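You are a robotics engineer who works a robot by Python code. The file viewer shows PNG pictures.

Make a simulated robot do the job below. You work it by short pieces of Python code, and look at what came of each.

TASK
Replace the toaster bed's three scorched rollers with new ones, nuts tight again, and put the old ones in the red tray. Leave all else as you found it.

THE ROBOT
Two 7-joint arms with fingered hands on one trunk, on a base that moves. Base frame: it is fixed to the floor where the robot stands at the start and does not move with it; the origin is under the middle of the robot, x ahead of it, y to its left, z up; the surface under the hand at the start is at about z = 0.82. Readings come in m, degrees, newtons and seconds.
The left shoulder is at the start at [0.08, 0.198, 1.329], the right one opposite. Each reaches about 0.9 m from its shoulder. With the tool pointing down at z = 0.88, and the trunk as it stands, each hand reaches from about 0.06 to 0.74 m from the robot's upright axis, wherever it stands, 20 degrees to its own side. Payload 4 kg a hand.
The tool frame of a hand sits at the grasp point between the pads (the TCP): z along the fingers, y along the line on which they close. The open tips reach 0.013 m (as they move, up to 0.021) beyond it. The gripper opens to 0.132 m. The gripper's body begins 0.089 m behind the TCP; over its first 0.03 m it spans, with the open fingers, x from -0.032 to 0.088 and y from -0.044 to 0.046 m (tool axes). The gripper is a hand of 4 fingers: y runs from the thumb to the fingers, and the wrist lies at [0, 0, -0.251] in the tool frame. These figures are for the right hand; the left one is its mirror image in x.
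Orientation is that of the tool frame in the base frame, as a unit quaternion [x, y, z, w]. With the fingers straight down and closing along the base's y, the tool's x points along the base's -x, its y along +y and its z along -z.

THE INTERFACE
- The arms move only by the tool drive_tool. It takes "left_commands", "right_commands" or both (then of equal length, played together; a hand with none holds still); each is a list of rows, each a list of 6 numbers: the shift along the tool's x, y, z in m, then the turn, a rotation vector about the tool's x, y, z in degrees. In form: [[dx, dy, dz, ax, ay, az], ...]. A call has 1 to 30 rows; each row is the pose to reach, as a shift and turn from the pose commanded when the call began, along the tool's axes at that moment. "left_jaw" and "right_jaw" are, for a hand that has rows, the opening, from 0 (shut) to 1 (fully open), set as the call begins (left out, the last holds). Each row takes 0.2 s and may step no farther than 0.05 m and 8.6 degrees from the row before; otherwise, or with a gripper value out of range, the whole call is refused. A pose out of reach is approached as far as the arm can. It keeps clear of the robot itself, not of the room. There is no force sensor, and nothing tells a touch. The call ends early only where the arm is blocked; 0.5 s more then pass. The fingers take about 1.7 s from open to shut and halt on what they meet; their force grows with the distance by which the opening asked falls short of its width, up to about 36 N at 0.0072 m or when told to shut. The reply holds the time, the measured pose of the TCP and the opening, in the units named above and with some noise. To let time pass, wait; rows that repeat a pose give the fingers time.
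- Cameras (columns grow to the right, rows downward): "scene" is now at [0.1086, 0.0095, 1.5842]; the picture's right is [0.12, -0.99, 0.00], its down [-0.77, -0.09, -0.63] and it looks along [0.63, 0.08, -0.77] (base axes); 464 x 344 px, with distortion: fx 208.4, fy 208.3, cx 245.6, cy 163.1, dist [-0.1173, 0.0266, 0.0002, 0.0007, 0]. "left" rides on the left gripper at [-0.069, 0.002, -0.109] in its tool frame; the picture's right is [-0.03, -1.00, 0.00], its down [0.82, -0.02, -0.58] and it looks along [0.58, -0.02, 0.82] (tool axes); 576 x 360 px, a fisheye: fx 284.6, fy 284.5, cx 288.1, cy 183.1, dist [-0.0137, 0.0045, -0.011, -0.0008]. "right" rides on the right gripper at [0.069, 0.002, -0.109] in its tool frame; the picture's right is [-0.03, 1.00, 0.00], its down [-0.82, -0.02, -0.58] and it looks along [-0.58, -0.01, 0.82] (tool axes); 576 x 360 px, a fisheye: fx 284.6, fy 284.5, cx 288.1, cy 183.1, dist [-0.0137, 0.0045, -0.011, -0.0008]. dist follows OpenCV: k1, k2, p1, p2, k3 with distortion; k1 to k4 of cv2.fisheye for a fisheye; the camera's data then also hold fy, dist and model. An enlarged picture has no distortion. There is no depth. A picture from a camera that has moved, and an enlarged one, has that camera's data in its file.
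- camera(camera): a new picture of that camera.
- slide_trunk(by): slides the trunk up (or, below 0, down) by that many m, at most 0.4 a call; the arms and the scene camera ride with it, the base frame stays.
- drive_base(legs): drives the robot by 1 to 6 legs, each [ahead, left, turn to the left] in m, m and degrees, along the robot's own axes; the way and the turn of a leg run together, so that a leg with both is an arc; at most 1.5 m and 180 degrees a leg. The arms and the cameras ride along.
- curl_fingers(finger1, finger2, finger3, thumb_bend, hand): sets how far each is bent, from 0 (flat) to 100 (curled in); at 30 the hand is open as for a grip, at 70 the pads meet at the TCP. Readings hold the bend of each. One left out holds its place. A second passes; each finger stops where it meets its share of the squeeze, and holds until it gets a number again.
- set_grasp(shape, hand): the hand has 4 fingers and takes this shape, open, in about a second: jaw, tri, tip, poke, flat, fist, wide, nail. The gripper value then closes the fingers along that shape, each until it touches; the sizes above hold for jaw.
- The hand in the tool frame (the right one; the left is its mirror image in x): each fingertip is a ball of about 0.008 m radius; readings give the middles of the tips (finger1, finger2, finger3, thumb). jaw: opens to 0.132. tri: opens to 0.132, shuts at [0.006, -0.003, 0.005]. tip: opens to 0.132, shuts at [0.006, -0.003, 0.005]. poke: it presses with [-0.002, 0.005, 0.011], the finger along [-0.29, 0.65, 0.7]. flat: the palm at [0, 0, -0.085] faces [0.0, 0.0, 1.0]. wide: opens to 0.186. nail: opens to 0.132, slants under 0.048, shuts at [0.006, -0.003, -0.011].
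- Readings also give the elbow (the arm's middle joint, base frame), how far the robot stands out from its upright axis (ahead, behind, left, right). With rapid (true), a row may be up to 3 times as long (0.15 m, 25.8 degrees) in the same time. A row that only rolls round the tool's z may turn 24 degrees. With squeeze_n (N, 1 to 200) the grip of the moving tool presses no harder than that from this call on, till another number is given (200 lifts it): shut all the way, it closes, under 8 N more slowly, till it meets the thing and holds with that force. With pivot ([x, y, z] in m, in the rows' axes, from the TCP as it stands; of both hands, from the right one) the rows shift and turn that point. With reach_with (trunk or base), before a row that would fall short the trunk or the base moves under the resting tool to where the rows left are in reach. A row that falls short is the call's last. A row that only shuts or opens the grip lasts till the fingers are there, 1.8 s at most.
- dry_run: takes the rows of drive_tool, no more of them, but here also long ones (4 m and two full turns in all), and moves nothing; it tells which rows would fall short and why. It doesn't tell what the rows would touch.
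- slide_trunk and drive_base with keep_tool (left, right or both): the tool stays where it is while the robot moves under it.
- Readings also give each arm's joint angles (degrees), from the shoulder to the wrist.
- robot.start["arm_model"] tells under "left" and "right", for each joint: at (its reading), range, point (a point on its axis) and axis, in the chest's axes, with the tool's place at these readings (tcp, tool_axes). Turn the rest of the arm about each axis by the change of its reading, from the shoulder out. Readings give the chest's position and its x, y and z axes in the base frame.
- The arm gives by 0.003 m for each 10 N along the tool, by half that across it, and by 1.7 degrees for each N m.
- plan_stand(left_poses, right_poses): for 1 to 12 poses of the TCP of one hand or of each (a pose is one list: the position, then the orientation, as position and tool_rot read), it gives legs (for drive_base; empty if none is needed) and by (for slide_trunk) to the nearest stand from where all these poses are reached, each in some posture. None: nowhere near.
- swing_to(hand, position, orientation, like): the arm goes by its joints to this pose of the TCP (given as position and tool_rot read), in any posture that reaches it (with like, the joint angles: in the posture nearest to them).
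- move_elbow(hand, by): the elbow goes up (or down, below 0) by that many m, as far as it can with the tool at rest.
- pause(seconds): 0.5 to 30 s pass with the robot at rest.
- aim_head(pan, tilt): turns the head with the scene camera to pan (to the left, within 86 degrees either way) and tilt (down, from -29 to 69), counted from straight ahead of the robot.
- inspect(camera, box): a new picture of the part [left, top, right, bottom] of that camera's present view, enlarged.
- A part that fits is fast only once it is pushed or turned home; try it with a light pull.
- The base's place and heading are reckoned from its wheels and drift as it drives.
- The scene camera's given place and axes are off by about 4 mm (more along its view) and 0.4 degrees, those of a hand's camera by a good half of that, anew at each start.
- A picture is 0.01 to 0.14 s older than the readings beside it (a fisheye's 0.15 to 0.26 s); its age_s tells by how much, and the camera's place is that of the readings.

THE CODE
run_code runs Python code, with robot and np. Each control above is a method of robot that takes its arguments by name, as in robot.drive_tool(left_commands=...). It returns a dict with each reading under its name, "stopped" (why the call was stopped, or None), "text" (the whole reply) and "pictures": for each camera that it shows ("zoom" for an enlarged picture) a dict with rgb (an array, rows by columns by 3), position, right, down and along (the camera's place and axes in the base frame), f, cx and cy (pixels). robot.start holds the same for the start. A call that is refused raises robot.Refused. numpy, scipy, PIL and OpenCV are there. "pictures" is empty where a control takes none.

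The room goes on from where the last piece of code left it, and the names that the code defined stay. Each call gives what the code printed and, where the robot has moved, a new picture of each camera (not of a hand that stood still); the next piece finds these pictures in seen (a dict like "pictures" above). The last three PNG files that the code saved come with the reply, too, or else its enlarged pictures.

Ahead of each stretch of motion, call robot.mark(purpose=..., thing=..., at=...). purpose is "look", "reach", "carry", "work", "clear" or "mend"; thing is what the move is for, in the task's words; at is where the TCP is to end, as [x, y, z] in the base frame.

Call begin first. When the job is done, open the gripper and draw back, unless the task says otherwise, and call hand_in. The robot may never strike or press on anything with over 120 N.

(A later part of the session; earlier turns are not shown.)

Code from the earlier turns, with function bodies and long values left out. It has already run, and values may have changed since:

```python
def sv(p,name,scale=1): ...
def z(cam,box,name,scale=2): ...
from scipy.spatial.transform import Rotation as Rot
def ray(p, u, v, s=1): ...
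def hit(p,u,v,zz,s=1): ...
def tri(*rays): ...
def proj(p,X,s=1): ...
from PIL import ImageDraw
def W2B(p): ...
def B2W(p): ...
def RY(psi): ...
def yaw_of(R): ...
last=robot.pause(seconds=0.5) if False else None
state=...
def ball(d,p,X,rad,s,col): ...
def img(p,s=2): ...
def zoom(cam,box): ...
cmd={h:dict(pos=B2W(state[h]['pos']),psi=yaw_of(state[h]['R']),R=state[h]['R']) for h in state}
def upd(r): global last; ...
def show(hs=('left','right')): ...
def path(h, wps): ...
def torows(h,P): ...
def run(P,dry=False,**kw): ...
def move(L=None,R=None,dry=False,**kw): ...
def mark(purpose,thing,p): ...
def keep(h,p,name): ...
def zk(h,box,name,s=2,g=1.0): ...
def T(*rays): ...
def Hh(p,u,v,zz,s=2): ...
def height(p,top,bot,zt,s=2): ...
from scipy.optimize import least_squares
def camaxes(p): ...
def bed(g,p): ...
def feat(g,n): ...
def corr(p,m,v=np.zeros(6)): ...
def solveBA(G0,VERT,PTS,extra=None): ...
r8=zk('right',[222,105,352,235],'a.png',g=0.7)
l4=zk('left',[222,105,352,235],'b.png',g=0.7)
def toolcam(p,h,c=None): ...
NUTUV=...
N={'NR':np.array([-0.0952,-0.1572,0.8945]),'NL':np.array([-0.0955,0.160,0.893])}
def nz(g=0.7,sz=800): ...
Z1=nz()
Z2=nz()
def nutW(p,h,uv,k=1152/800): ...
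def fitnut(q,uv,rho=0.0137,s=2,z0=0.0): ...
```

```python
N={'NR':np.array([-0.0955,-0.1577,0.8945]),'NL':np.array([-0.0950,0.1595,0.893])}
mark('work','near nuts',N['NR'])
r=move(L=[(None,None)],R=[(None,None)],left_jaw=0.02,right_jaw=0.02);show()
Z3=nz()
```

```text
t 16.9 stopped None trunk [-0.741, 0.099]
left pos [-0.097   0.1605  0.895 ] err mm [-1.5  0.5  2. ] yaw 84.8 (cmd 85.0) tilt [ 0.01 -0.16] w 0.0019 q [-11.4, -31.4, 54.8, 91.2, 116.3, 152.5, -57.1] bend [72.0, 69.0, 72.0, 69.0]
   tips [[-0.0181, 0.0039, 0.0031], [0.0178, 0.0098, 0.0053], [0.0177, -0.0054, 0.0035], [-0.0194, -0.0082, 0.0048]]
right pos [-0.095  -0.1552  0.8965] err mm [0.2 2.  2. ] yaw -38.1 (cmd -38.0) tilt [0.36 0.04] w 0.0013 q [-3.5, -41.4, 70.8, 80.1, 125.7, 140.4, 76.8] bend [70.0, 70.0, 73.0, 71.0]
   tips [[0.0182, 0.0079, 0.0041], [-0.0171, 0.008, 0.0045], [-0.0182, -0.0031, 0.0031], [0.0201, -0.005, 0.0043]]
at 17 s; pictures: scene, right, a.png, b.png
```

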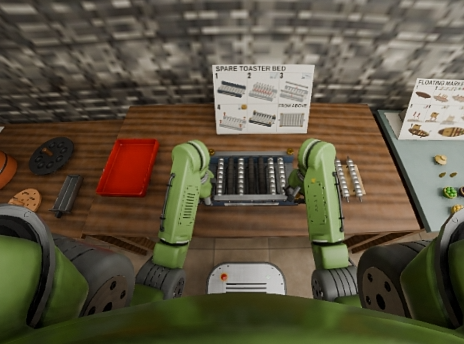

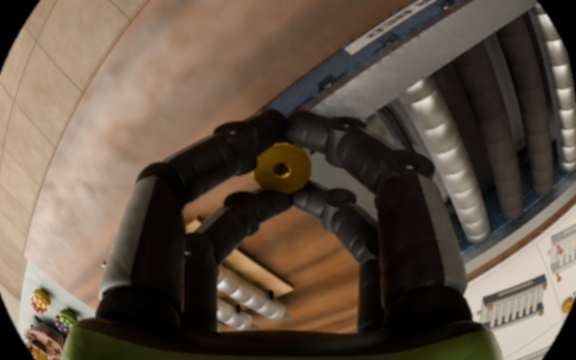

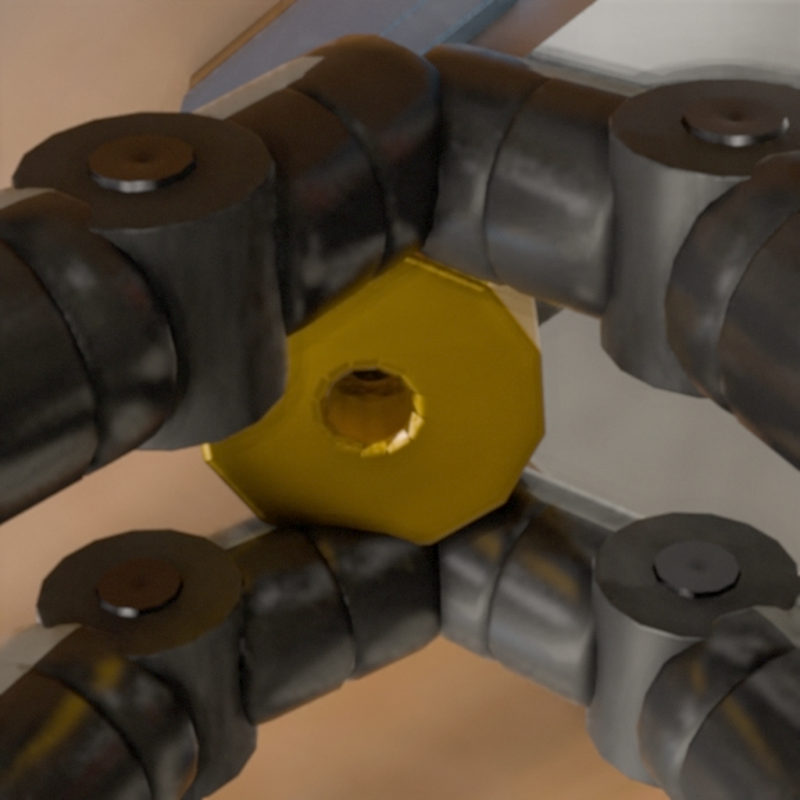

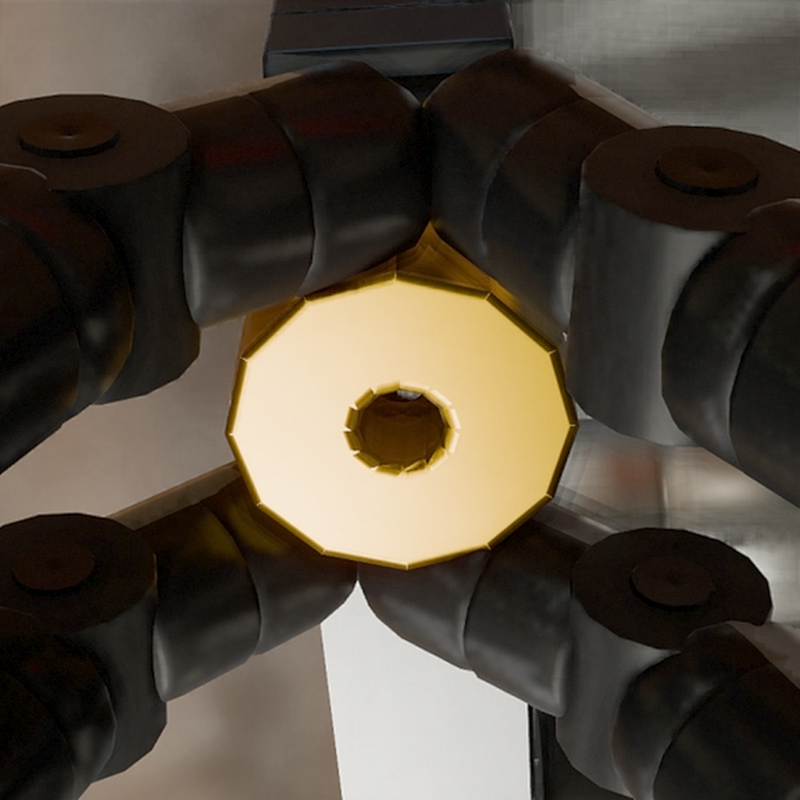

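```python
mark('work','near nuts',N['NR']+[0,0,0.003])
try:
    r=move(L=[(N['NL']+[0,0,0.001],305,0.04,20)],R=[(N['NR']+[0,0,0.003],182,0.04,20)])
except robot.Refused as e:
    print('refused',e)
    r=move(L=[(None,305,0.04,20)],R=[(None,182,0.04,20)])
show();print([l for l in r['text'].split('\n') if 'allow' in l or 'short' in l])
Z4=nz()
```

```text
STOPPED stopped in row 6 (left hand): the arm was blocked; the commanded pose is now the measured one time_s: 18.8
left_position: [0.6667, 0.3777, 0.8963]
left_tool_rot: [0.974, -0.227, -0.019, 0.0]
left_gripper_width: 0.0056
left_shape: jaw
left_bend: [72.0, 62.0, 64.0, 70.0]
left_fingertips: [[-0.018, 0.0048, 0.0025], [0.0175, 0.0204, 0.0081], [0.0182, -0.0184, 0.0069], [-0.0173, -0.0044, 0.0029]]
left_joint angles: [-11.5, -29.4, 48.4, 97.1, 104.0, 166.2, 12.1]
left_elbow: [0.417, 0.491, 1.0482]
right_position: [0.6198, 0.0599, 0.8977]
right_tool_rot: [-0.288, 0.958, -0.006, 0.001]
right_gripper_width: 0.0029
right_shape: tri
right_bend: [69.0, 69.0, 69.0, 69.0]
right_fingertips: [[0.0184, 0.0096, 0.0048], [-0.0176, 0.0085, 0.006], [-0.0184, -0.0093, 0.005], [0.0191, -0.0098, 0.0053]]
right_joint angles: [-3.4, -46.8, 80.5, 71.2, 131.0, 132.4, -1.8]
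right_elbow: [0.3246, 0.1127, 1.1026]
left joints allow a turn about the tool's z of: [210.0, -150.0]
right joints allow a turn about the tool's z of: [200.0, -170.0]
trunk travel left (down, up): [-0.744, 0.096]
robot x, y, heading: [0.2921, 0.3208, -13.2]
stands out: [0.44, 0.275, 0.28, 0.275]
chest position: [0.2847, 0.3231, 1.3373]
chest axes: [[0.974, -0.2264, 0.0044], [0.2264, 0.974, -0.0015], [-0.004, 0.0024, 1.0]]
head pan, tilt: [0.1, 58.0]
stopped in row 6 (left hand): the arm was blocked; the commanded pose is now the measured one
Traceback (most recent call last):
  File "code26", line 4, in <module>
    r=move(L=[(N['NL']+[0,0,0.001],305,0.04,20)],R=[(N['NR']+[0,0,0.003],182,0.04,20)])
  File "code12", line 52, in move
    return run(P,dry,**kw)
  File "code12", line 46, in run
    if r['stopped']: print('STOPPED',r['stopped'],r['text']);raise RuntimeError('stopped')
                                                             ^^^^^^^^^^^^^^^^^^^^^^^^^^^^^
RuntimeError: stopped
at 19 s; pictures: scene, right, left
```

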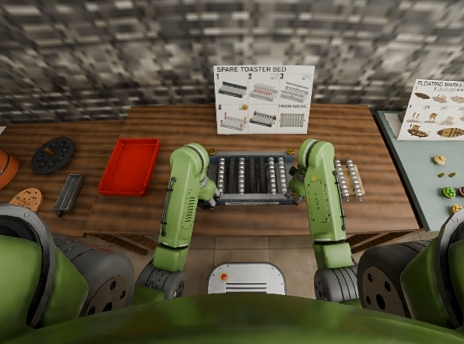

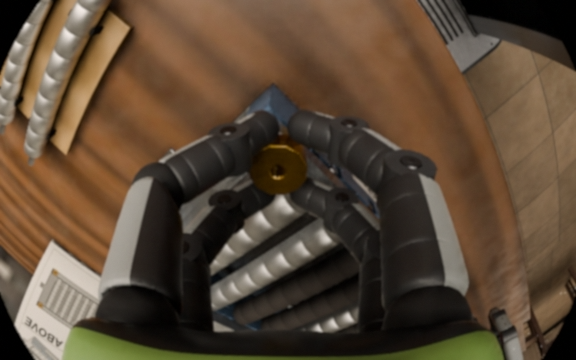

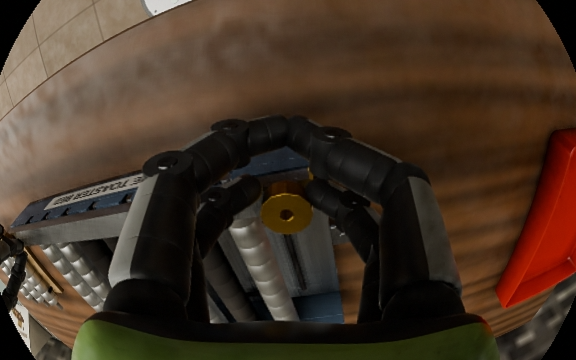

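```python
def resync(hs=('left','right')):
    for h in hs:
        s=state[h];y=yaw_of(s['R']);cmd[h]=dict(pos=B2W(s['pos']),psi=y,R=s['R'])
resync()
print(cmd['left']['psi'],cmd['right']['psi'])
r=robot.pause(seconds=0.5);upd(r);show();print(r['text'])
Z4={'right':zk('right',[222,105,352,235],'a.png',s=800/576,g=0.7),'left':zk('left',[222,125,352,255],'b.png',s=800/576,g=0.7)}
s6=zk('scene',[195,140,315,215],'c.png')
```

```text
166.502565238072 46.21378863848883
t 19.3 stopped None trunk [-0.744, 0.096]
left pos [-0.1235  0.1648  0.8962] err mm [-0.2 -0.3 -0.1] yaw 167.0 (cmd 166.5) tilt [-1.95  0.  ] w 0.0057 q [-11.6, -29.3, 48.0, 97.5, 104.0, 166.2, 12.7] bend [72.0, 62.0, 64.0, 70.0]
   tips [[-0.018, 0.0048, 0.0025], [0.0175, 0.0204, 0.0081], [0.0182, -0.0184, 0.0069], [-0.0173, -0.0044, 0.0029]]
right pos [-0.0991 -0.1552  0.898 ] err mm [-0.2  0.1  0.3] yaw 46.2 (cmd 46.2) tilt [ 0.54 -0.49] w 0.0028 q [-3.5, -46.9, 80.6, 71.4, 131.0, 132.4, -1.7] bend [69.0, 69.0, 69.0, 69.0]
   tips [[0.0184, 0.0096, 0.0048], [-0.0177, 0.0086, 0.0049], [-0.0184, -0.0093, 0.005], [0.0189, -0.0105, 0.0064]]
time_s: 19.3
left_position: [0.6664, 0.3775, 0.8962]
left_tool_rot: [0.975, -0.223, -0.017, 0.0]
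left_gripper_width: 0.0057
left_shape: jaw
left_bend: [72.0, 62.0, 64.0, 70.0]
left_fingertips: [[-0.018, 0.0048, 0.0025], [0.0175, 0.0204, 0.0081], [0.0182, -0.0184, 0.0069], [-0.0173, -0.0044, 0.0029]]
left_joint angles: [-11.6, -29.3, 48.0, 97.5, 104.0, 166.2, 12.7]
left_elbow: [0.4165, 0.4924, 1.043]
right_position: [0.6196, 0.06, 0.898]
right_tool_rot: [-0.288, 0.957, -0.006, 0.002]
right_gripper_width: 0.0028
right_shape: tri
right_bend: [69.0, 69.0, 69.0, 69.0]
right_fingertips: [[0.0184, 0.0096, 0.0048], [-0.0177, 0.0086, 0.0049], [-0.0184, -0.0093, 0.005], [0.0189, -0.0105, 0.0064]]
right_joint angles: [-3.5, -46.9, 80.6, 71.4, 131.0, 132.4, -1.7]
right_elbow: [0.3246, 0.1127, 1.1026]
trunk travel left (down, up): [-0.744, 0.096]
robot x, y, heading: [0.2918, 0.3209, -13.2]
stands out: [0.44, 0.275, 0.279, 0.275]
chest position: [0.2845, 0.3227, 1.3371]
chest axes: [[0.9741, -0.2261, 0.0043], [0.2261, 0.9741, -0.0011], [-0.0039, 0.0021, 1.0]]
head pan, tilt: [0.1, 58.0]
at 19 s; pictures: scene, a.png, b.png, c.png
```

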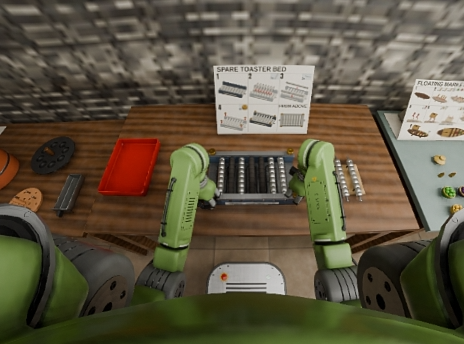

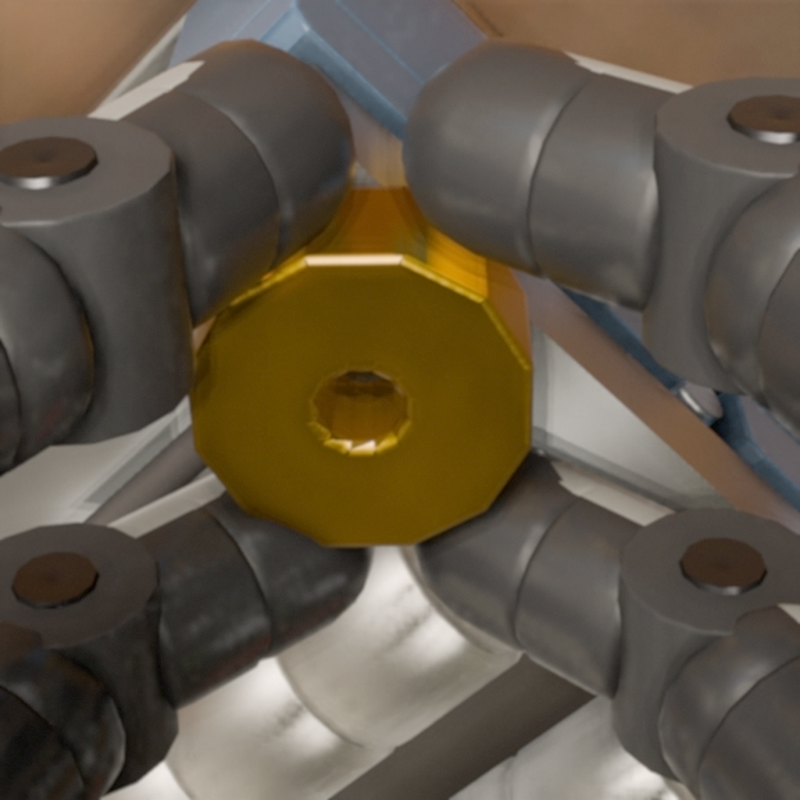

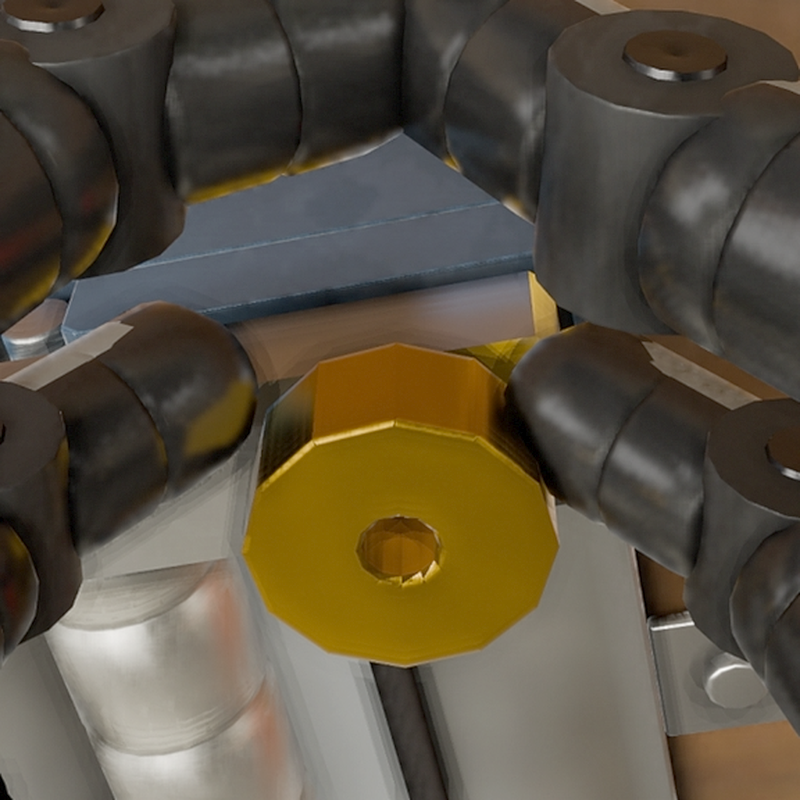

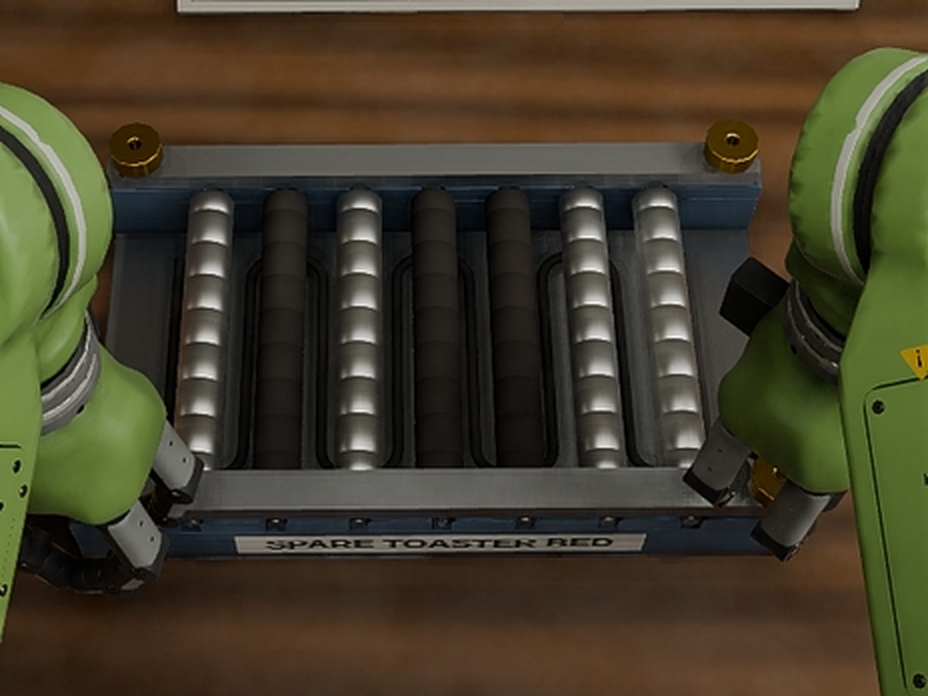

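```python
nutW(Z4['right'],'right',[(305,255),(402,255),(487,295),(532,367),(532,450),(487,514),(415,546),(323,547),(240,508),(192,437),(193,355)])
nutW(Z4['left'],'left',[(395,421),(311,440),(255,489),(243,552),(268,610),(329,652),(408,666),(484,647),(541,601),(560,541),(539,480),(478,434)])
mark('mend','near left nut',cmd['left']['pos'])
r=robot.drive_tool(left_commands=[[0,0,0,0,0,0]],right_commands=[[0,0,0,0,0,0]],left_jaw=0.27,right_jaw=0.25);upd(r);show();print([l for l in r['text'].split('\n') if 'chest' in l or 'robot x' in l])
```

```text
right nut in tool mm [-0.6 -2.5 -0.2] phaseW 29.8 rms 6.9 W(read) [-0.0969 -0.1565  0.8983] W(cmd) [-0.0967 -0.1565  0.898 ]
left nut in tool mm [26.  -1.5 -1.7] phaseW 20.8 rms 2.2 W(read) [-0.0978  0.1604  0.897 ] W(cmd) [-0.0976  0.1604  0.897 ]
t 21.4 stopped None trunk [-0.744, 0.096]
left pos [-0.1218  0.1637  0.8936] err mm [ 1.4 -1.3 -2.7] yaw 167.6 (cmd 166.5) tilt [-2.06 -0.12] w 0.0358 q [-11.3, -28.3, 46.1, 98.4, 104.7, 165.7, 13.6] bend [59.0, 59.0, 59.0, 59.0]
   tips [[-0.019, 0.026, 0.0053], [0.0182, 0.0245, 0.0053], [0.0176, -0.0258, 0.0045], [-0.0182, -0.0264, 0.0052]]
right pos [-0.0961 -0.1563  0.8969] err mm [ 2.8 -1.  -0.8] yaw 46.2 (cmd 46.2) tilt [ 0.28 -0.5 ] w 0.0323 q [-3.2, -46.3, 80.3, 70.7, 131.1, 132.3, -2.0] bend [60.0, 61.0, 60.0, 61.0]
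   tips [[0.0176, 0.0249, 0.0048], [-0.0179, 0.0241, 0.0046], [-0.0177, -0.0249, 0.0044], [0.0189, -0.024, 0.0062]]
['robot x, y, heading: [0.2917, 0.321, -13.2]', 'chest position: [0.2851, 0.3229, 1.3372]', 'chest axes: [[0.9741, -0.2261, 0.0037], [0.2261, 0.9741, -0.0013], [-0.0033, 0.0021, 1.0]]']
at 21 s; pictures: scene, right, left
```

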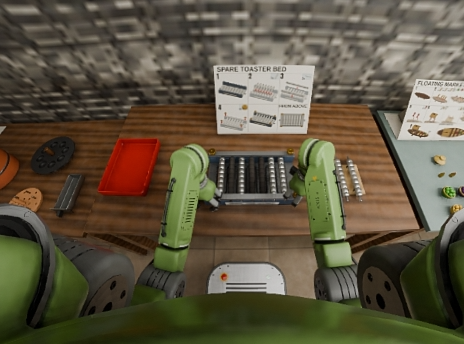

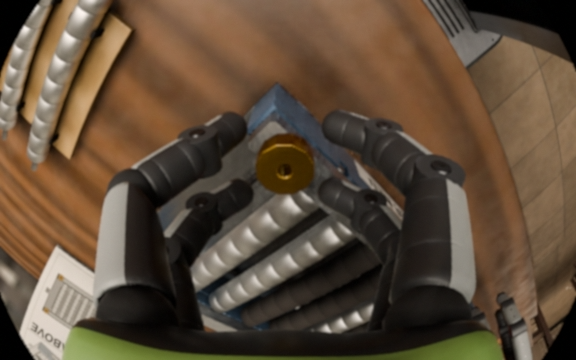

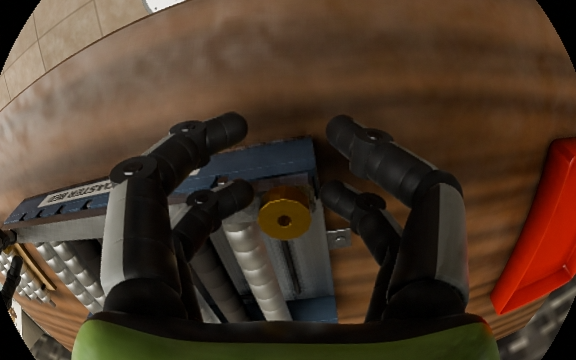

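```python
AM=robot.start['arm_model']
def fk(h,q):
    m=AM[h];R=np.eye(3);t=np.zeros(3);ax=[];pt=[]
    for i in range(7):
        a=R@np.array(m['axis'][i]);p=R@np.array(m['point'][i])+t;ax.append(a);pt.append(p)
        Ri=Rot.from_rotvec(a/np.linalg.norm(a)*np.radians(q[i]-m['at'][i])).as_matrix()
        R=Ri@R;t=Ri@(t-p)+p
    P=R@np.array(m['tcp'])+t;Rt=R@np.array(m['tool_axes']).T
    J=np.array([np.r_[np.cross(a,P-p),a] for a,p in zip(ax,pt)]).T
    return P,Rt,J,pt
def simik(h,q,dp,dpsi,n=60,w=np.ones(7)):
    q=np.array(q,float);P0,R0,_,_=fk(h,q);out=[]
    z=R0[:,2];R0=Rot.align_vectors([[0,0,-1]],[z])[0].as_matrix()@R0
    for i in range(1,n+1):
        Pt=P0+np.array(dp)*i/n;Rt=Rot.from_euler('z',dpsi*i/n,degrees=True).as_matrix()@R0
        for _ in range(3):
            P,R,J,pt=fk(h,q);e=np.r_[Pt-P,Rot.from_matrix(Rt@R.T).as_rotvec()]
            q+=np.degrees(w*(np.linalg.pinv(J*w)@e))
        out.append(q.copy())
    return np.array(out)
np.set_printoptions(precision=1)
print(simik('left',[-11.4,-44.0,76.1,75.8,127.9,137.9,-150.7],[0,0,0],105)[-1],'real',[-11.3,-31.5,54.9,91.1,116.5,152.5,-57.6])
print(simik('right',[-3.4,-29.8,51.6,95.1,110.6,158.6,166.5],[0,0,0],105)[-1],'real',[-3.5,-41.3,70.6,80.1,125.8,140.3,76.9])
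print(simik('left',[-11.4,-31.4,54.8,91.2,116.3,152.5,-57.1],[0,0,0],220,11))
for up in (0.05,0.09):
    q=simik('left',state['left']['q'],[0.027,0,-up],-190)[-1];print(up,'L start',q)
    print(simik('left',q,[0,0,0],330,33)[2::6])
    q=simik('right',state['right']['q'],[0,0,-up],-190)[-1];print(up,'R start',q)
    print(simik('right',q,[0,0,0],330,33)[2::6])
np.set_printoptions(precision=4)
```

```text
[-11.6 -32.2  56.7  90.3 115.2 153.5 -58. ] real [-11.3, -31.5, 54.9, 91.1, 116.5, 152.5, -57.6]
[ -3.3 -42.2  72.5  79.4 124.8 141.7  75.6] real [-3.5, -41.3, 70.6, 80.1, 125.8, 140.3, 76.9]
[[-11.5 -29.1  51.2  93.7 113.  156.  -40.1]
 [-11.5 -26.8  47.2  96.4 109.8 159.7 -23.4]
 [-11.5 -24.5  43.3  99.1 106.  163.7  -7.2]
 [-11.5 -22.3  39.7 101.5 101.6 168.4   8.4]
 [-11.5 -20.6  36.8 103.4  96.3 173.7  23.2]
 [-11.5 -19.9  35.6 104.3  90.2 179.8  37.1]
 [-11.6 -20.6  36.8 103.5  83.9 186.2  50.7]
 [-11.6 -22.5  40.  101.4  78.2 192.   65. ]
 [-11.6 -24.8  44.   98.7  73.4 197.   80.3]
 [-11.6 -27.3  48.2  95.8  69.5 201.3  96.3]
 [-11.6 -29.8  52.4  92.8  66.1 205.1 112.9]]
0.05 L start [ -10.8  -35.3   60.4   77.2  134.2  128.2 -147.1]
[[ -10.8  -33.    56.2   80.5  132.7  130.5 -118.6]
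 [ -10.8  -28.2   47.4   87.1  129.6  135.   -61.7]
 [ -10.7  -23.3   38.3   93.6  126.5  139.4   -4.8]
 [ -10.7  -18.3   29.1   99.8  123.4  143.5   52.1]
 [ -10.8  -13.4   20.   105.5  120.7  147.   109.4]
 [ -10.8   -8.9   11.6  110.6  118.5  149.7  167.2]]
0.05 R start [ -2.9 -24.4  38.5  94.8 126.  140.  182.3]
[[  -2.9  -27.    43.1   91.6  127.6  137.8  153.9]
 [  -2.9  -32.    52.2   84.9  130.9  133.2   97.2]
 [  -2.9  -36.8   61.    78.2  134.   128.5   40.3]
 [  -2.9  -41.3   69.3   71.5  136.9  123.8  -16.8]
 [  -2.9  -45.5   77.3   64.7  139.6  119.2  -74.1]
 [  -2.9  -49.2   84.8   57.9  142.   114.7 -131.7]]
0.09 L start [ -10.8  -29.7   48.7   79.4  138.   121.9 -143.3]
[[ -10.8  -27.9   45.2   82.1  137.1  123.4 -114.2]
 [ -10.8  -24.3   38.2   87.2  135.4  126.3  -55.9]
 [ -10.7  -20.7   31.3   92.   133.8  128.7    2.5]
 [ -10.7  -17.3   24.7   96.4  132.5  130.9   61.1]
 [ -10.8  -14.1   18.6  100.3  131.3  132.6  120. ]
 [ -10.8  -11.2   13.   103.7  130.4  133.9  179.1]]
0.09 R start [ -2.9 -23.8  35.2  90.7 134.3 127.9 190.6]
[[  -2.9  -25.6   38.7   88.2  135.2  126.6  161.5]
 [  -2.9  -29.3   45.8   83.   136.9  123.7  103.2]
 [  -2.9  -33.    52.9   77.6  138.8  120.6   45.1]
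 [  -2.9  -36.6   59.9   71.9  140.6  117.3  -13. ]
 [  -2.9  -40.    66.8   66.1  142.5  113.8  -71.2]
 [  -2.9  -43.1   73.5   60.2  144.3  110.3 -129.4]]
at 21 s; pictures: none, as the robot has not moved
```

```python
from scipy.ndimage import gaussian_filter, map_coordinates
from scipy.optimize import minimize
def projN(q,X):
    c=(X-np.array(q['position']))@camaxes(q);return np.c_[q['cx']+q['f']*c[:,0]/c[:,2],q['cy']+q['f']*c[:,1]/c[:,2]]
def autonut(p,h,guess,rng=0.004,zr=0.004,name=None,rho=0.0137,verbose=True):
    q=toolcam(p,h);I=np.sqrt(np.asarray(p['rgb'],float)/255)
    Gs={s:[(gaussian_filter(I[...,c],s,order=(0,1)),gaussian_filter(I[...,c],s,order=(1,0))) for c in range(3)] for s in (3.0,1.0)}
    Tn={s:[sum(a*a for a,b in G),sum(a*b for a,b in G),sum(b*b for a,b in G)] for s,G in Gs.items()}
    f=np.linspace(0.1,0.9,6)
    def score(x,s):
        t=x[3]+np.arange(13)*np.pi/6;V=projN(q,x[:3]+rho*np.c_[np.cos(t),np.sin(t),0*t])
        P=(V[:-1,None]*(1-f[None,:,None])+V[1:,None]*f[None,:,None]).reshape(-1,2);d=np.repeat(V[1:]-V[:-1],len(f),0);d/=np.linalg.norm(d,axis=1)[:,None];nx,ny=d[:,1],-d[:,0]
        a,b,c=[map_coordinates(T_,[P[:,1],P[:,0]],order=1) for T_ in Tn[s]]
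        e=a*nx*nx+2*b*nx*ny+c*ny*ny;et=a*ny*ny-2*b*nx*ny+c*nx*nx
        sc=-np.mean(np.maximum(e,1e-12)**0.25-0.5*np.maximum(et,1e-12)**0.25)
        t=np.arange(24)*np.pi/12;H=projN(q,x[:3]+0.0036*np.c_[np.cos(t),np.sin(t),0*t]);n=H-H.mean(0);n/=np.linalg.norm(n,axis=1)[:,None]
        a,b,c=[map_coordinates(T_,[H[:,1],H[:,0]],order=1) for T_ in Tn[3.0]]
        return sc-(0.5 if s>2 else 0.2)*np.mean(np.maximum(a*n[:,0]**2+2*b*n[:,0]*n[:,1]+c*n[:,1]**2,1e-12)**0.25)
    guess=np.array(guess,float);o=np.array(q['position']);c=[]
    for dx in np.arange(-rng-0.5*zr,rng+0.5*zr+1e-9,0.0006):
        for dy in np.arange(-rng,rng+1e-9,0.0006):
            for ph in (0,np.pi/12):
                x=np.r_[guess+[dx,dy,0],ph];c.append((score(x,3.0),x))
    c.sort(key=lambda a:a[0]);best=[];S=np.array([0.001,0.001,0.001,0.1])
    for _,x in c[:4]:
        for dz in (-zr,0,zr):
            x0=x.copy();x0[:3]=o+(x[:3]-o)*(1+dz/(x[2]-o[2]))
            for s,st in ((3.0,0.6),(1.0,0.2)):
                rr=minimize(lambda y:score(y*S,s),x0/S,method='Nelder-Mead',options=dict(initial_simplex=x0/S+np.vstack([np.zeros(4),st*np.eye(4)]),xatol=0.01,fatol=1e-6,maxfev=400));x0=rr.x*S
            best.append((rr.fun,x0))
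    best.sort(key=lambda a:a[0]);x=best[0][1]
    psi=yaw_of(p['tR']);phW=(psi+180-np.degrees(x[3]))%30;Wc=B2W(p['cp']+p['cR'].apply(x[:3]));Wr=B2W(p['tp']+p['tR'].apply(x[:3]))
    if verbose: print(h,'nut in tool mm',np.round(x[:3]*1000,1),'phase tool %.1f W %.1f'%(np.degrees(x[3])%30,phW),'score %.3f'%-best[0][0],'W(read)',Wr,'W(cmd)',Wc)
    if name:
        sc=700/576;im=img(p,sc).point(lambda v:int(255*(v/255)**0.7));d=ImageDraw.Draw(im);t=x[3]+np.arange(13)*np.pi/6
        for u,v in (projN(q,x[:3]+rho*np.c_[np.cos(t),np.sin(t),0*t])+0.5)*sc-0.5: d.ellipse([u-2,v-2,u+2,v+2],fill=(0,255,0))
        im.save(name)
    return dict(t=x[:3],ph=phW,Wc=Wc,Wr=Wr,pht=np.degrees(x[3])%30)
for Z in (Z1,Z3):
    for h in Z: autonut(Z[h],h,[0,0,0])
autonut(Z4['right'],'right',[0,0,0]);autonut(Z4['left'],'left',[0.026,0,0])
mark('mend','near nuts',[-0.096,0.16,0.92])
r=robot.slide_trunk(by=0.088);upd(r)
for h in cmd: cmd[h]['pos']=cmd[h]['pos']+[0,0,0.088]
show()
r=move(L=[(cmd['left']['pos']+[0.003,0,-0.003],cmd['left']['psi']),([-0.096,0.160,0.92],-44,0.04,20)],R=[(cmd['right']['pos']+[0,0,-0.003],cmd['right']['psi']),([-0.096,-0.157,0.92],-115,0.04,15)]);show()
def looknuts(hs=('right','left'),gz=0.0,box=[222,105,352,235],**kw):
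    o={}
    for h in hs:
        p=keep(h,zoom(h,box),'');o[h]=autonut(p,h,[0,0,gz],name={'right':'a.png','left':'b.png'}[h],**kw);o[h]['p']=p
    return o
o=looknuts(gz=0.023,box=[222,85,352,215])
```

```text
right nut in tool mm [-1.7  1.4  3.3] phase tool 6.9 W 0.2 score 0.465 W(read) [-0.0966 -0.1595  0.8938] W(cmd) [-0.0957 -0.1593  0.8912]
left nut in tool mm [-0.2  1.4  0.3] phase tool 9.7 W 0.2 score 0.307 W(read) [-0.0968  0.1614  0.895 ] W(cmd) [-0.0949  0.1612  0.8927]
right nut in tool mm [ 0.5 -1.8 -2.2] phase tool 11.5 W 10.4 score 0.214 W(read) [-0.0965 -0.1563  0.8987] W(cmd) [-0.0967 -0.1584  0.8967]
left nut in tool mm [ 4.6 -0.9  3.7] phase tool 27.1 W 27.7 score 0.537 W(read) [-0.0965  0.1559  0.8913] W(cmd) [-0.095   0.1554  0.8893]
right nut in tool mm [-2.9 -2.5  2.3] phase tool 14.8 W 1.4 score 0.264 W(read) [-0.0953 -0.1548  0.8958] W(cmd) [-0.0951 -0.1549  0.8955]
left nut in tool mm [26.3 -1.4 -1.4] phase tool 27.2 W 19.8 score 0.343 W(read) [-0.0975  0.1602  0.8967] W(cmd) [-0.0973  0.1603  0.8967]
t 23.1 stopped None trunk [-0.832, 0.008]
left pos [-0.1112  0.1614  0.9803] err mm [12.1 -3.6 -4. ] yaw 168.0 (cmd 166.5) tilt [-1.6  -0.01] w 0.0361 q [-11.5, -29.3, 49.7, 96.4, 105.1, 165.2, 14.8] bend [59.0, 59.0, 59.0, 59.0]
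   tips [[-0.019, 0.026, 0.0053], [0.0184, 0.0261, 0.0052], [0.0176, -0.0258, 0.0045], [-0.0182, -0.0264, 0.0052]]
right pos [-0.0916 -0.1569  0.9813] err mm [ 7.2 -1.6 -4.4] yaw 46.4 (cmd 46.2) tilt [-0.03 -0.41] w 0.0323 q [-3.2, -47.6, 82.8, 70.1, 130.6, 133.0, -2.4] bend [60.0, 61.0, 60.0, 61.0]
   tips [[0.0176, 0.0249, 0.0048], [-0.0179, 0.0241, 0.0046], [-0.0177, -0.0249, 0.0044], [0.0189, -0.024, 0.0062]]
Traceback (most recent call last):
  File "code30", line 47, in <module>
    r=move(L=[(cmd['left']['pos']+[0.003,0,-0.003],cmd['left']['psi']),([-0.096,0.160,0.92],-44,0.04,20)],R=[(cmd['right']['pos']+[0,0,-0.003],cmd['right']['psi']),([-0.096,-0.157,0.92],-115,0.04,15)]);show()
  File "code12", line 52, in move
    return run(P,dry,**kw)
  File "code12", line 42, in run
    r=robot.drive_tool(**{h+'_commands':torows(h,v[i:i+30]) for h,v in P.items()},**(kw if i==0 else {}))
Refused: row 2 steps farther than a row can; nothing moved
at 23 s; pictures: scene, right, left
```

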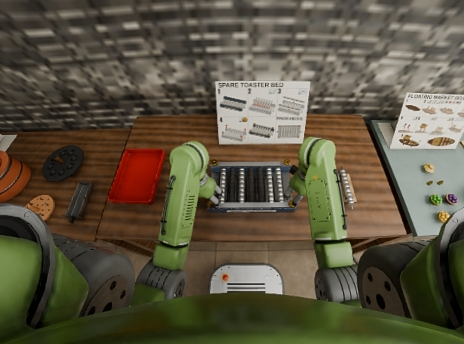

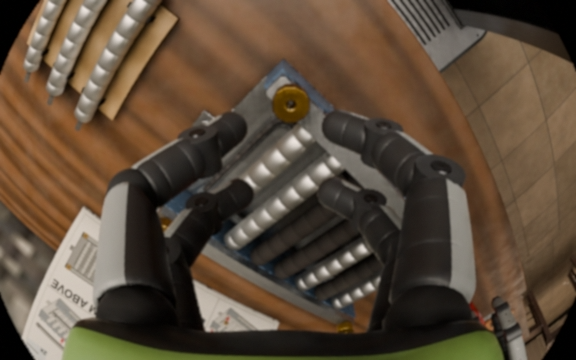

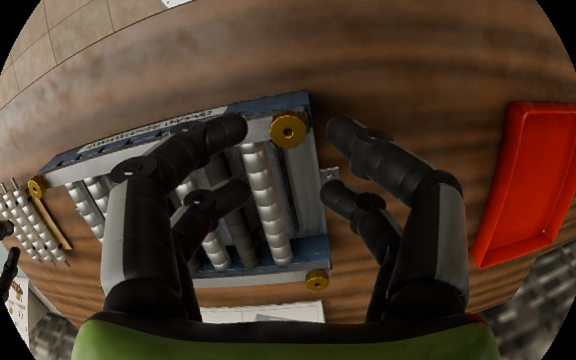

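```python
print([l for l in last['text'].split('\n') if 'chest' in l or 'robot x' in l])
resync()
import inspect as _i
def autonut(p,h,guess,rng=0.004,zr=0.003,name=None,rho=0.0137,verbose=True):
    q=toolcam(p,h);I=np.sqrt(np.asarray(p['rgb'],float)/255)
    Gs={s:[(gaussian_filter(I[...,c],s,order=(0,1)),gaussian_filter(I[...,c],s,order=(1,0))) for c in range(3)] for s in (3.0,0.8)}
    Tn={s:[sum(a*a for a,b in G),sum(a*b for a,b in G),sum(b*b for a,b in G)] for s,G in Gs.items()}
    f=np.linspace(0.1,0.9,6)
    def edge(x,s,r_,dz):
        t=x[3]+np.arange(13)*np.pi/6;V=projN(q,x[:3]+np.c_[r_*np.cos(t),r_*np.sin(t),0*t+dz])
        P=(V[:-1,None]*(1-f[None,:,None])+V[1:,None]*f[None,:,None]).reshape(-1,2);d=np.repeat(V[1:]-V[:-1],len(f),0);d/=np.linalg.norm(d,axis=1)[:,None];nx,ny=d[:,1],-d[:,0]
        a,b,c=[map_coordinates(T_,[P[:,1],P[:,0]],order=1) for T_ in Tn[s]]
        e=a*nx*nx+2*b*nx*ny+c*ny*ny;et=a*ny*ny-2*b*nx*ny+c*nx*nx
        return np.maximum(e,1e-12)**0.2-0.5*np.maximum(et,1e-12)**0.2
    def score(x,s):
        sc=-np.mean(edge(x,s,rho,0.0002))
        if s<2: sc-=0.7*np.mean(edge(x,s,rho-0.00055,-0.0002))
        t=np.arange(24)*np.pi/12;H=projN(q,x[:3]+0.0036*np.c_[np.cos(t),np.sin(t),0*t]);n=H-H.mean(0);n/=np.linalg.norm(n,axis=1)[:,None]
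        a,b,c=[map_coordinates(T_,[H[:,1],H[:,0]],order=1) for T_ in Tn[3.0]]
        return sc-(0.5 if s>2 else 0.2)*np.mean(np.maximum(a*n[:,0]**2+2*b*n[:,0]*n[:,1]+c*n[:,1]**2,1e-12)**0.2)
    guess=np.array(guess,float);o=np.array(q['position']);c=[]
    for dx in np.arange(-rng-0.5*zr,rng+0.5*zr+1e-9,0.0006):
        for dy in np.arange(-rng,rng+1e-9,0.0006):
            for ph in (0,np.pi/12):
                x=np.r_[guess+[dx,dy,0],ph];c.append((score(x,3.0),x))
    c.sort(key=lambda a:a[0]);best=[];S=np.array([0.001,0.001,0.001,0.1])
    def nm(x0,s,st):
        rr=minimize(lambda y:score(y*S,s),x0/S,method='Nelder-Mead',options=dict(initial_simplex=x0/S+np.vstack([np.zeros(4),st*np.eye(4)]),xatol=0.02,fatol=1e-5,maxfev=300));return rr.fun,rr.x*S
    x=min((nm(x,3.0,0.6) for _,x in c[:4]),key=lambda a:a[0])[1]
    for dz in (-0.005,-0.0035,-0.002,0,0.002,0.004):
        x0=x.copy();x0[:3]=o+(x[:3]-o)*(1+dz/(x[2]-o[2]));best.append(nm(x0,0.8,0.15))
    best.sort(key=lambda a:a[0]);x=best[0][1]
    psi=yaw_of(p['tR']);phW=(psi+180-np.degrees(x[3]))%30;Wc=B2W(p['cp']+p['cR'].apply(x[:3]));Wr=B2W(p['tp']+p['tR'].apply(x[:3]))
    if verbose: print(h,'nut in tool mm',np.round(x[:3]*1000,1),'phase tool %.1f W %.1f'%(np.degrees(x[3])%30,phW),'score %.3f'%-best[0][0],'W(read)',Wr,'W(cmd)',Wc)
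    if name:
        sc=700/576;im=img(p,sc).point(lambda v:int(255*(v/255)**0.7));d=ImageDraw.Draw(im);t=x[3]+np.arange(13)*np.pi/6
        for u,v in (projN(q,x[:3]+rho*np.c_[np.cos(t),np.sin(t),0*t])+0.5)*sc-0.5: d.ellipse([u-2,v-2,u+2,v+2],fill=(0,255,0))
        im.save(name)
    return dict(t=x[:3],ph=phW,Wc=Wc,Wr=Wr,pht=np.degrees(x[3])%30)
def looknuts(hs=('right','left'),gz=0.0,box=[222,105,352,235],gx=0,**kw):
    o={}
    for h in hs:
        p=keep(h,zoom(h,box),'');o[h]=autonut(p,h,[gx,0,gz],name={'right':'a.png','left':'b.png'}[h],**kw);o[h]['p']=p
    return o
for Z in ({'right':r8,'left':l4},Z1,Z3):
    for h in Z: autonut(Z[h],h,[0,0,0])
autonut(Z4['right'],'right',[0,0,0])
mark('mend','near nuts',[-0.096,0.16,0.92])
r=move(L=[([-0.096,0.160,0.92],cmd['left']['psi']-41)],R=[([-0.096,-0.157,0.92],cmd['right']['psi']-41)])
r=move(L=[(None,-44,0.04,22)],R=[(None,-115,0.04,16)]);show()
o=looknuts(gz=0.023,box=[222,85,352,215],rng=0.006)
```

```text
['robot x, y, heading: [0.2917, 0.3209, -13.2]', 'chest position: [0.2907, 0.3197, 1.4175]', 'chest axes: [[0.9741, -0.2262, -0.0011], [0.2262, 0.9741, 0.0001], [0.0011, -0.0004, 1.0]]']
right nut in tool mm [-1.7  1.2  1.4] phase tool 7.1 W 29.9 score 0.706 W(read) [-0.099  -0.1573  0.8941] W(cmd) [-0.0966 -0.1581  0.8931]
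left nut in tool mm [-1.7  1.2  0.5] phase tool 18.3 W 29.9 score 0.558 W(read) [-0.0981  0.1594  0.8959] W(cmd) [-0.0953  0.1601  0.894 ]
right nut in tool mm [-1.3  1.4  2.5] phase tool 7.3 W 29.9 score 0.710 W(read) [-0.0963 -0.1593  0.8946] W(cmd) [-0.0954 -0.1591  0.892 ]
left nut in tool mm [-0.2  1.4  0. ] phase tool 9.1 W 0.8 score 0.571 W(read) [-0.0968  0.1614  0.8952] W(cmd) [-0.0949  0.1612  0.893 ]
right nut in tool mm [ 0.3 -1.8 -2.2] phase tool 11.4 W 10.6 score 0.386 W(read) [-0.0963 -0.1564  0.8987] W(cmd) [-0.0965 -0.1584  0.8967]
left nut in tool mm [ 1.6 -0.9 -0.5] phase tool 26.7 W 28.1 score 0.794 W(read) [-0.0963  0.1588  0.8955] W(cmd) [-0.0948  0.1583  0.8935]
right nut in tool mm [-0.9 -2.5 -0.4] phase tool 14.3 W 2.0 score 0.524 W(read) [-0.0967 -0.1563  0.8984] W(cmd) [-0.0964 -0.1563  0.8981]
t 27.3 stopped None trunk [-0.828, 0.012]
left pos [-0.097   0.1597  0.9195] err mm [-1.  -0.3 -0.5] yaw -44.0 (cmd -44.0) tilt [0. 0.] w 0.0361 q [-11.6, -39.4, 65.4, 73.6, 137.2, 123.3, -165.0] bend [59.0, 59.0, 59.0, 59.0]
   tips [[-0.019, 0.026, 0.0053], [0.0184, 0.0261, 0.0052], [0.0176, -0.0258, 0.0045], [-0.0182, -0.0264, 0.0052]]
right pos [-0.1003 -0.156   0.9231] err mm [-4.3  1.   3.1] yaw -115.7 (cmd -115.0) tilt [0.09 0.07] w 0.0323 q [-3.2, -29.6, 44.8, 91.1, 129.7, 135.0, 158.1] bend [60.0, 60.0, 60.0, 61.0]
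   tips [[0.0176, 0.0249, 0.0048], [-0.0179, 0.0241, 0.0046], [-0.0177, -0.0249, 0.0044], [0.0189, -0.024, 0.0062]]
right nut in tool mm [ 0.7  3.5 25.9] phase tool 4.9 W 29.5 score 0.727 W(read) [-0.0968 -0.1568  0.8972] W(cmd) [-0.0925 -0.1578  0.8941]
left nut in tool mm [ 0.6 -0.7 23.7] phase tool 27.7 W 18.4 score 0.526 W(read) [-0.098   0.1596  0.8958] W(cmd) [-0.097   0.1599  0.8963]
at 27 s; pictures: scene, right, left, a.png, b.png
```

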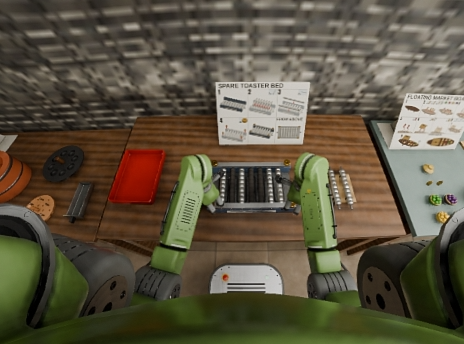

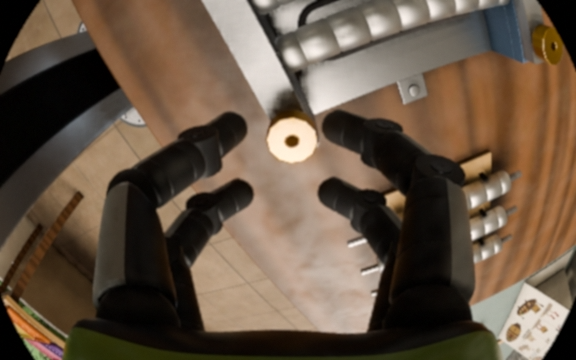

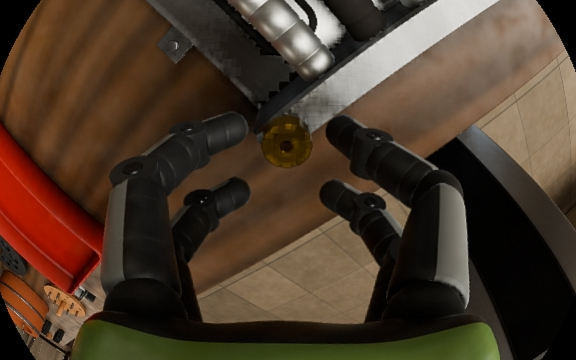

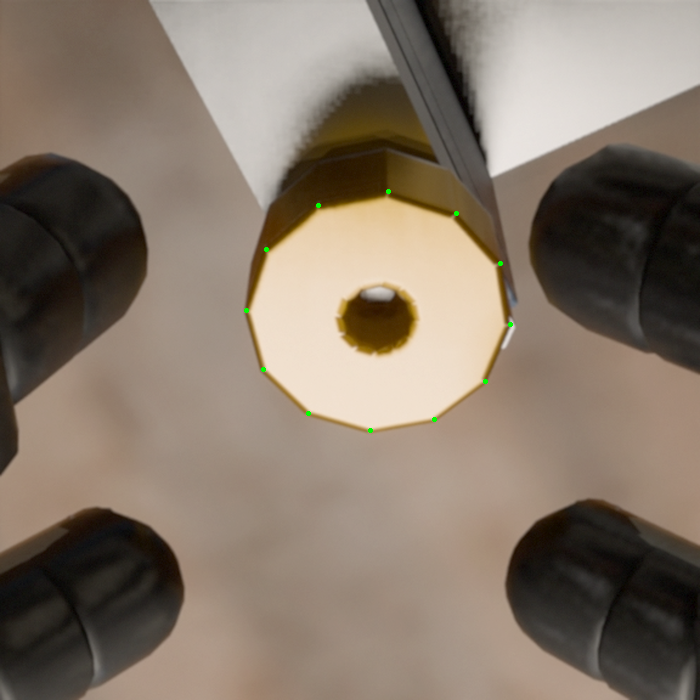

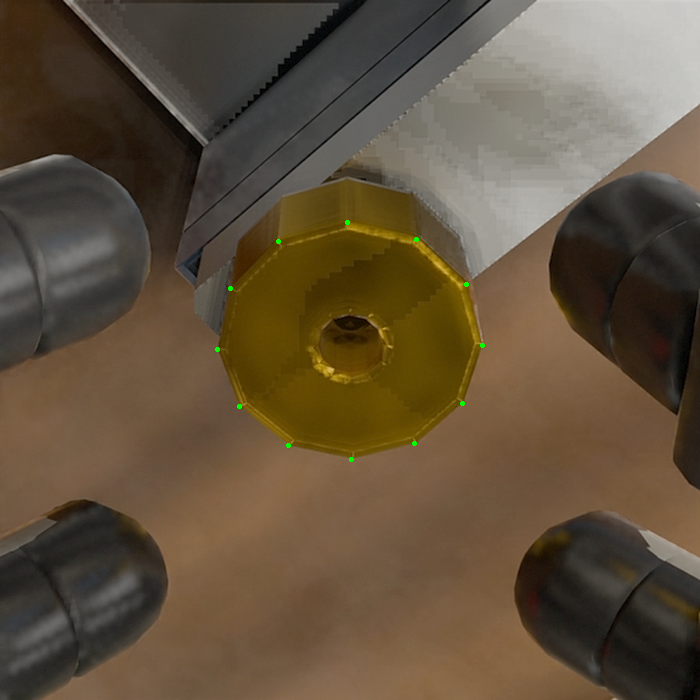

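```python
def anchor(h,dp,dpsi=0):
    c=cmd[h];a=c['psi']+dpsi;cmd[h]=dict(pos=c['pos']+np.array(dp),psi=a,R=RY(a))
anchor('right',[-0.0037,0.001,0.0025],-0.6)
def target(h,t,want=(0,0,-0.0012)): return B2W(W2B(cmd[h]['pos'])+cmd[h]['R'].apply(np.array(t)-np.array(want)))
NR=target('right',o['right']['t']);NL=target('left',o['left']['t']);print(NR,NL)
NR[2]=0.8952;NL[2]=0.895
mark('reach','near nuts',NR)
move(L=[(NL,None,0.013)],R=[(NR,None,0.014)]);show()
o=looknuts()
```

```text
[-0.0962 -0.1568  0.8954] [-0.097   0.1599  0.8951]
t 28.0 stopped None trunk [-0.828, 0.012]
left pos [-0.0969  0.1602  0.8961] err mm [0.  0.2 1.1] yaw -43.8 (cmd -44.0) tilt [ 0.11 -0.03] w 0.0363 q [-11.6, -37.5, 61.2, 72.7, 139.9, 118.6, -161.9] bend [59.0, 59.0, 59.0, 59.0]
   tips [[-0.019, 0.026, 0.0053], [0.0184, 0.0261, 0.0052], [0.0176, -0.0258, 0.0045], [-0.0182, -0.0264, 0.0052]]
right pos [-0.096  -0.1571  0.896 ] err mm [ 0.2 -0.2  0.8] yaw -115.3 (cmd -115.6) tilt [-0.14  0.18] w 0.0323 q [-2.9, -26.6, 39.6, 89.6, 134.0, 128.6, 161.9] bend [60.0, 60.0, 60.0, 61.0]
   tips [[0.0176, 0.0249, 0.0048], [-0.0179, 0.0241, 0.0046], [-0.0177, -0.0249, 0.0044], [0.0189, -0.024, 0.0062]]
right nut in tool mm [-0.5  0.3  2.1] phase tool 3.6 W 1.1 score 0.719 W(read) [-0.0959 -0.1577  0.8938] W(cmd) [-0.0961 -0.1575  0.8931]
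left nut in tool mm [-0.   0.2  1.8] phase tool 26.3 W 19.9 score 0.560 W(read) [-0.0968  0.1603  0.8943] W(cmd) [-0.0968  0.16    0.8932]
at 28 s; pictures: scene, right, left, a.png, b.png
```

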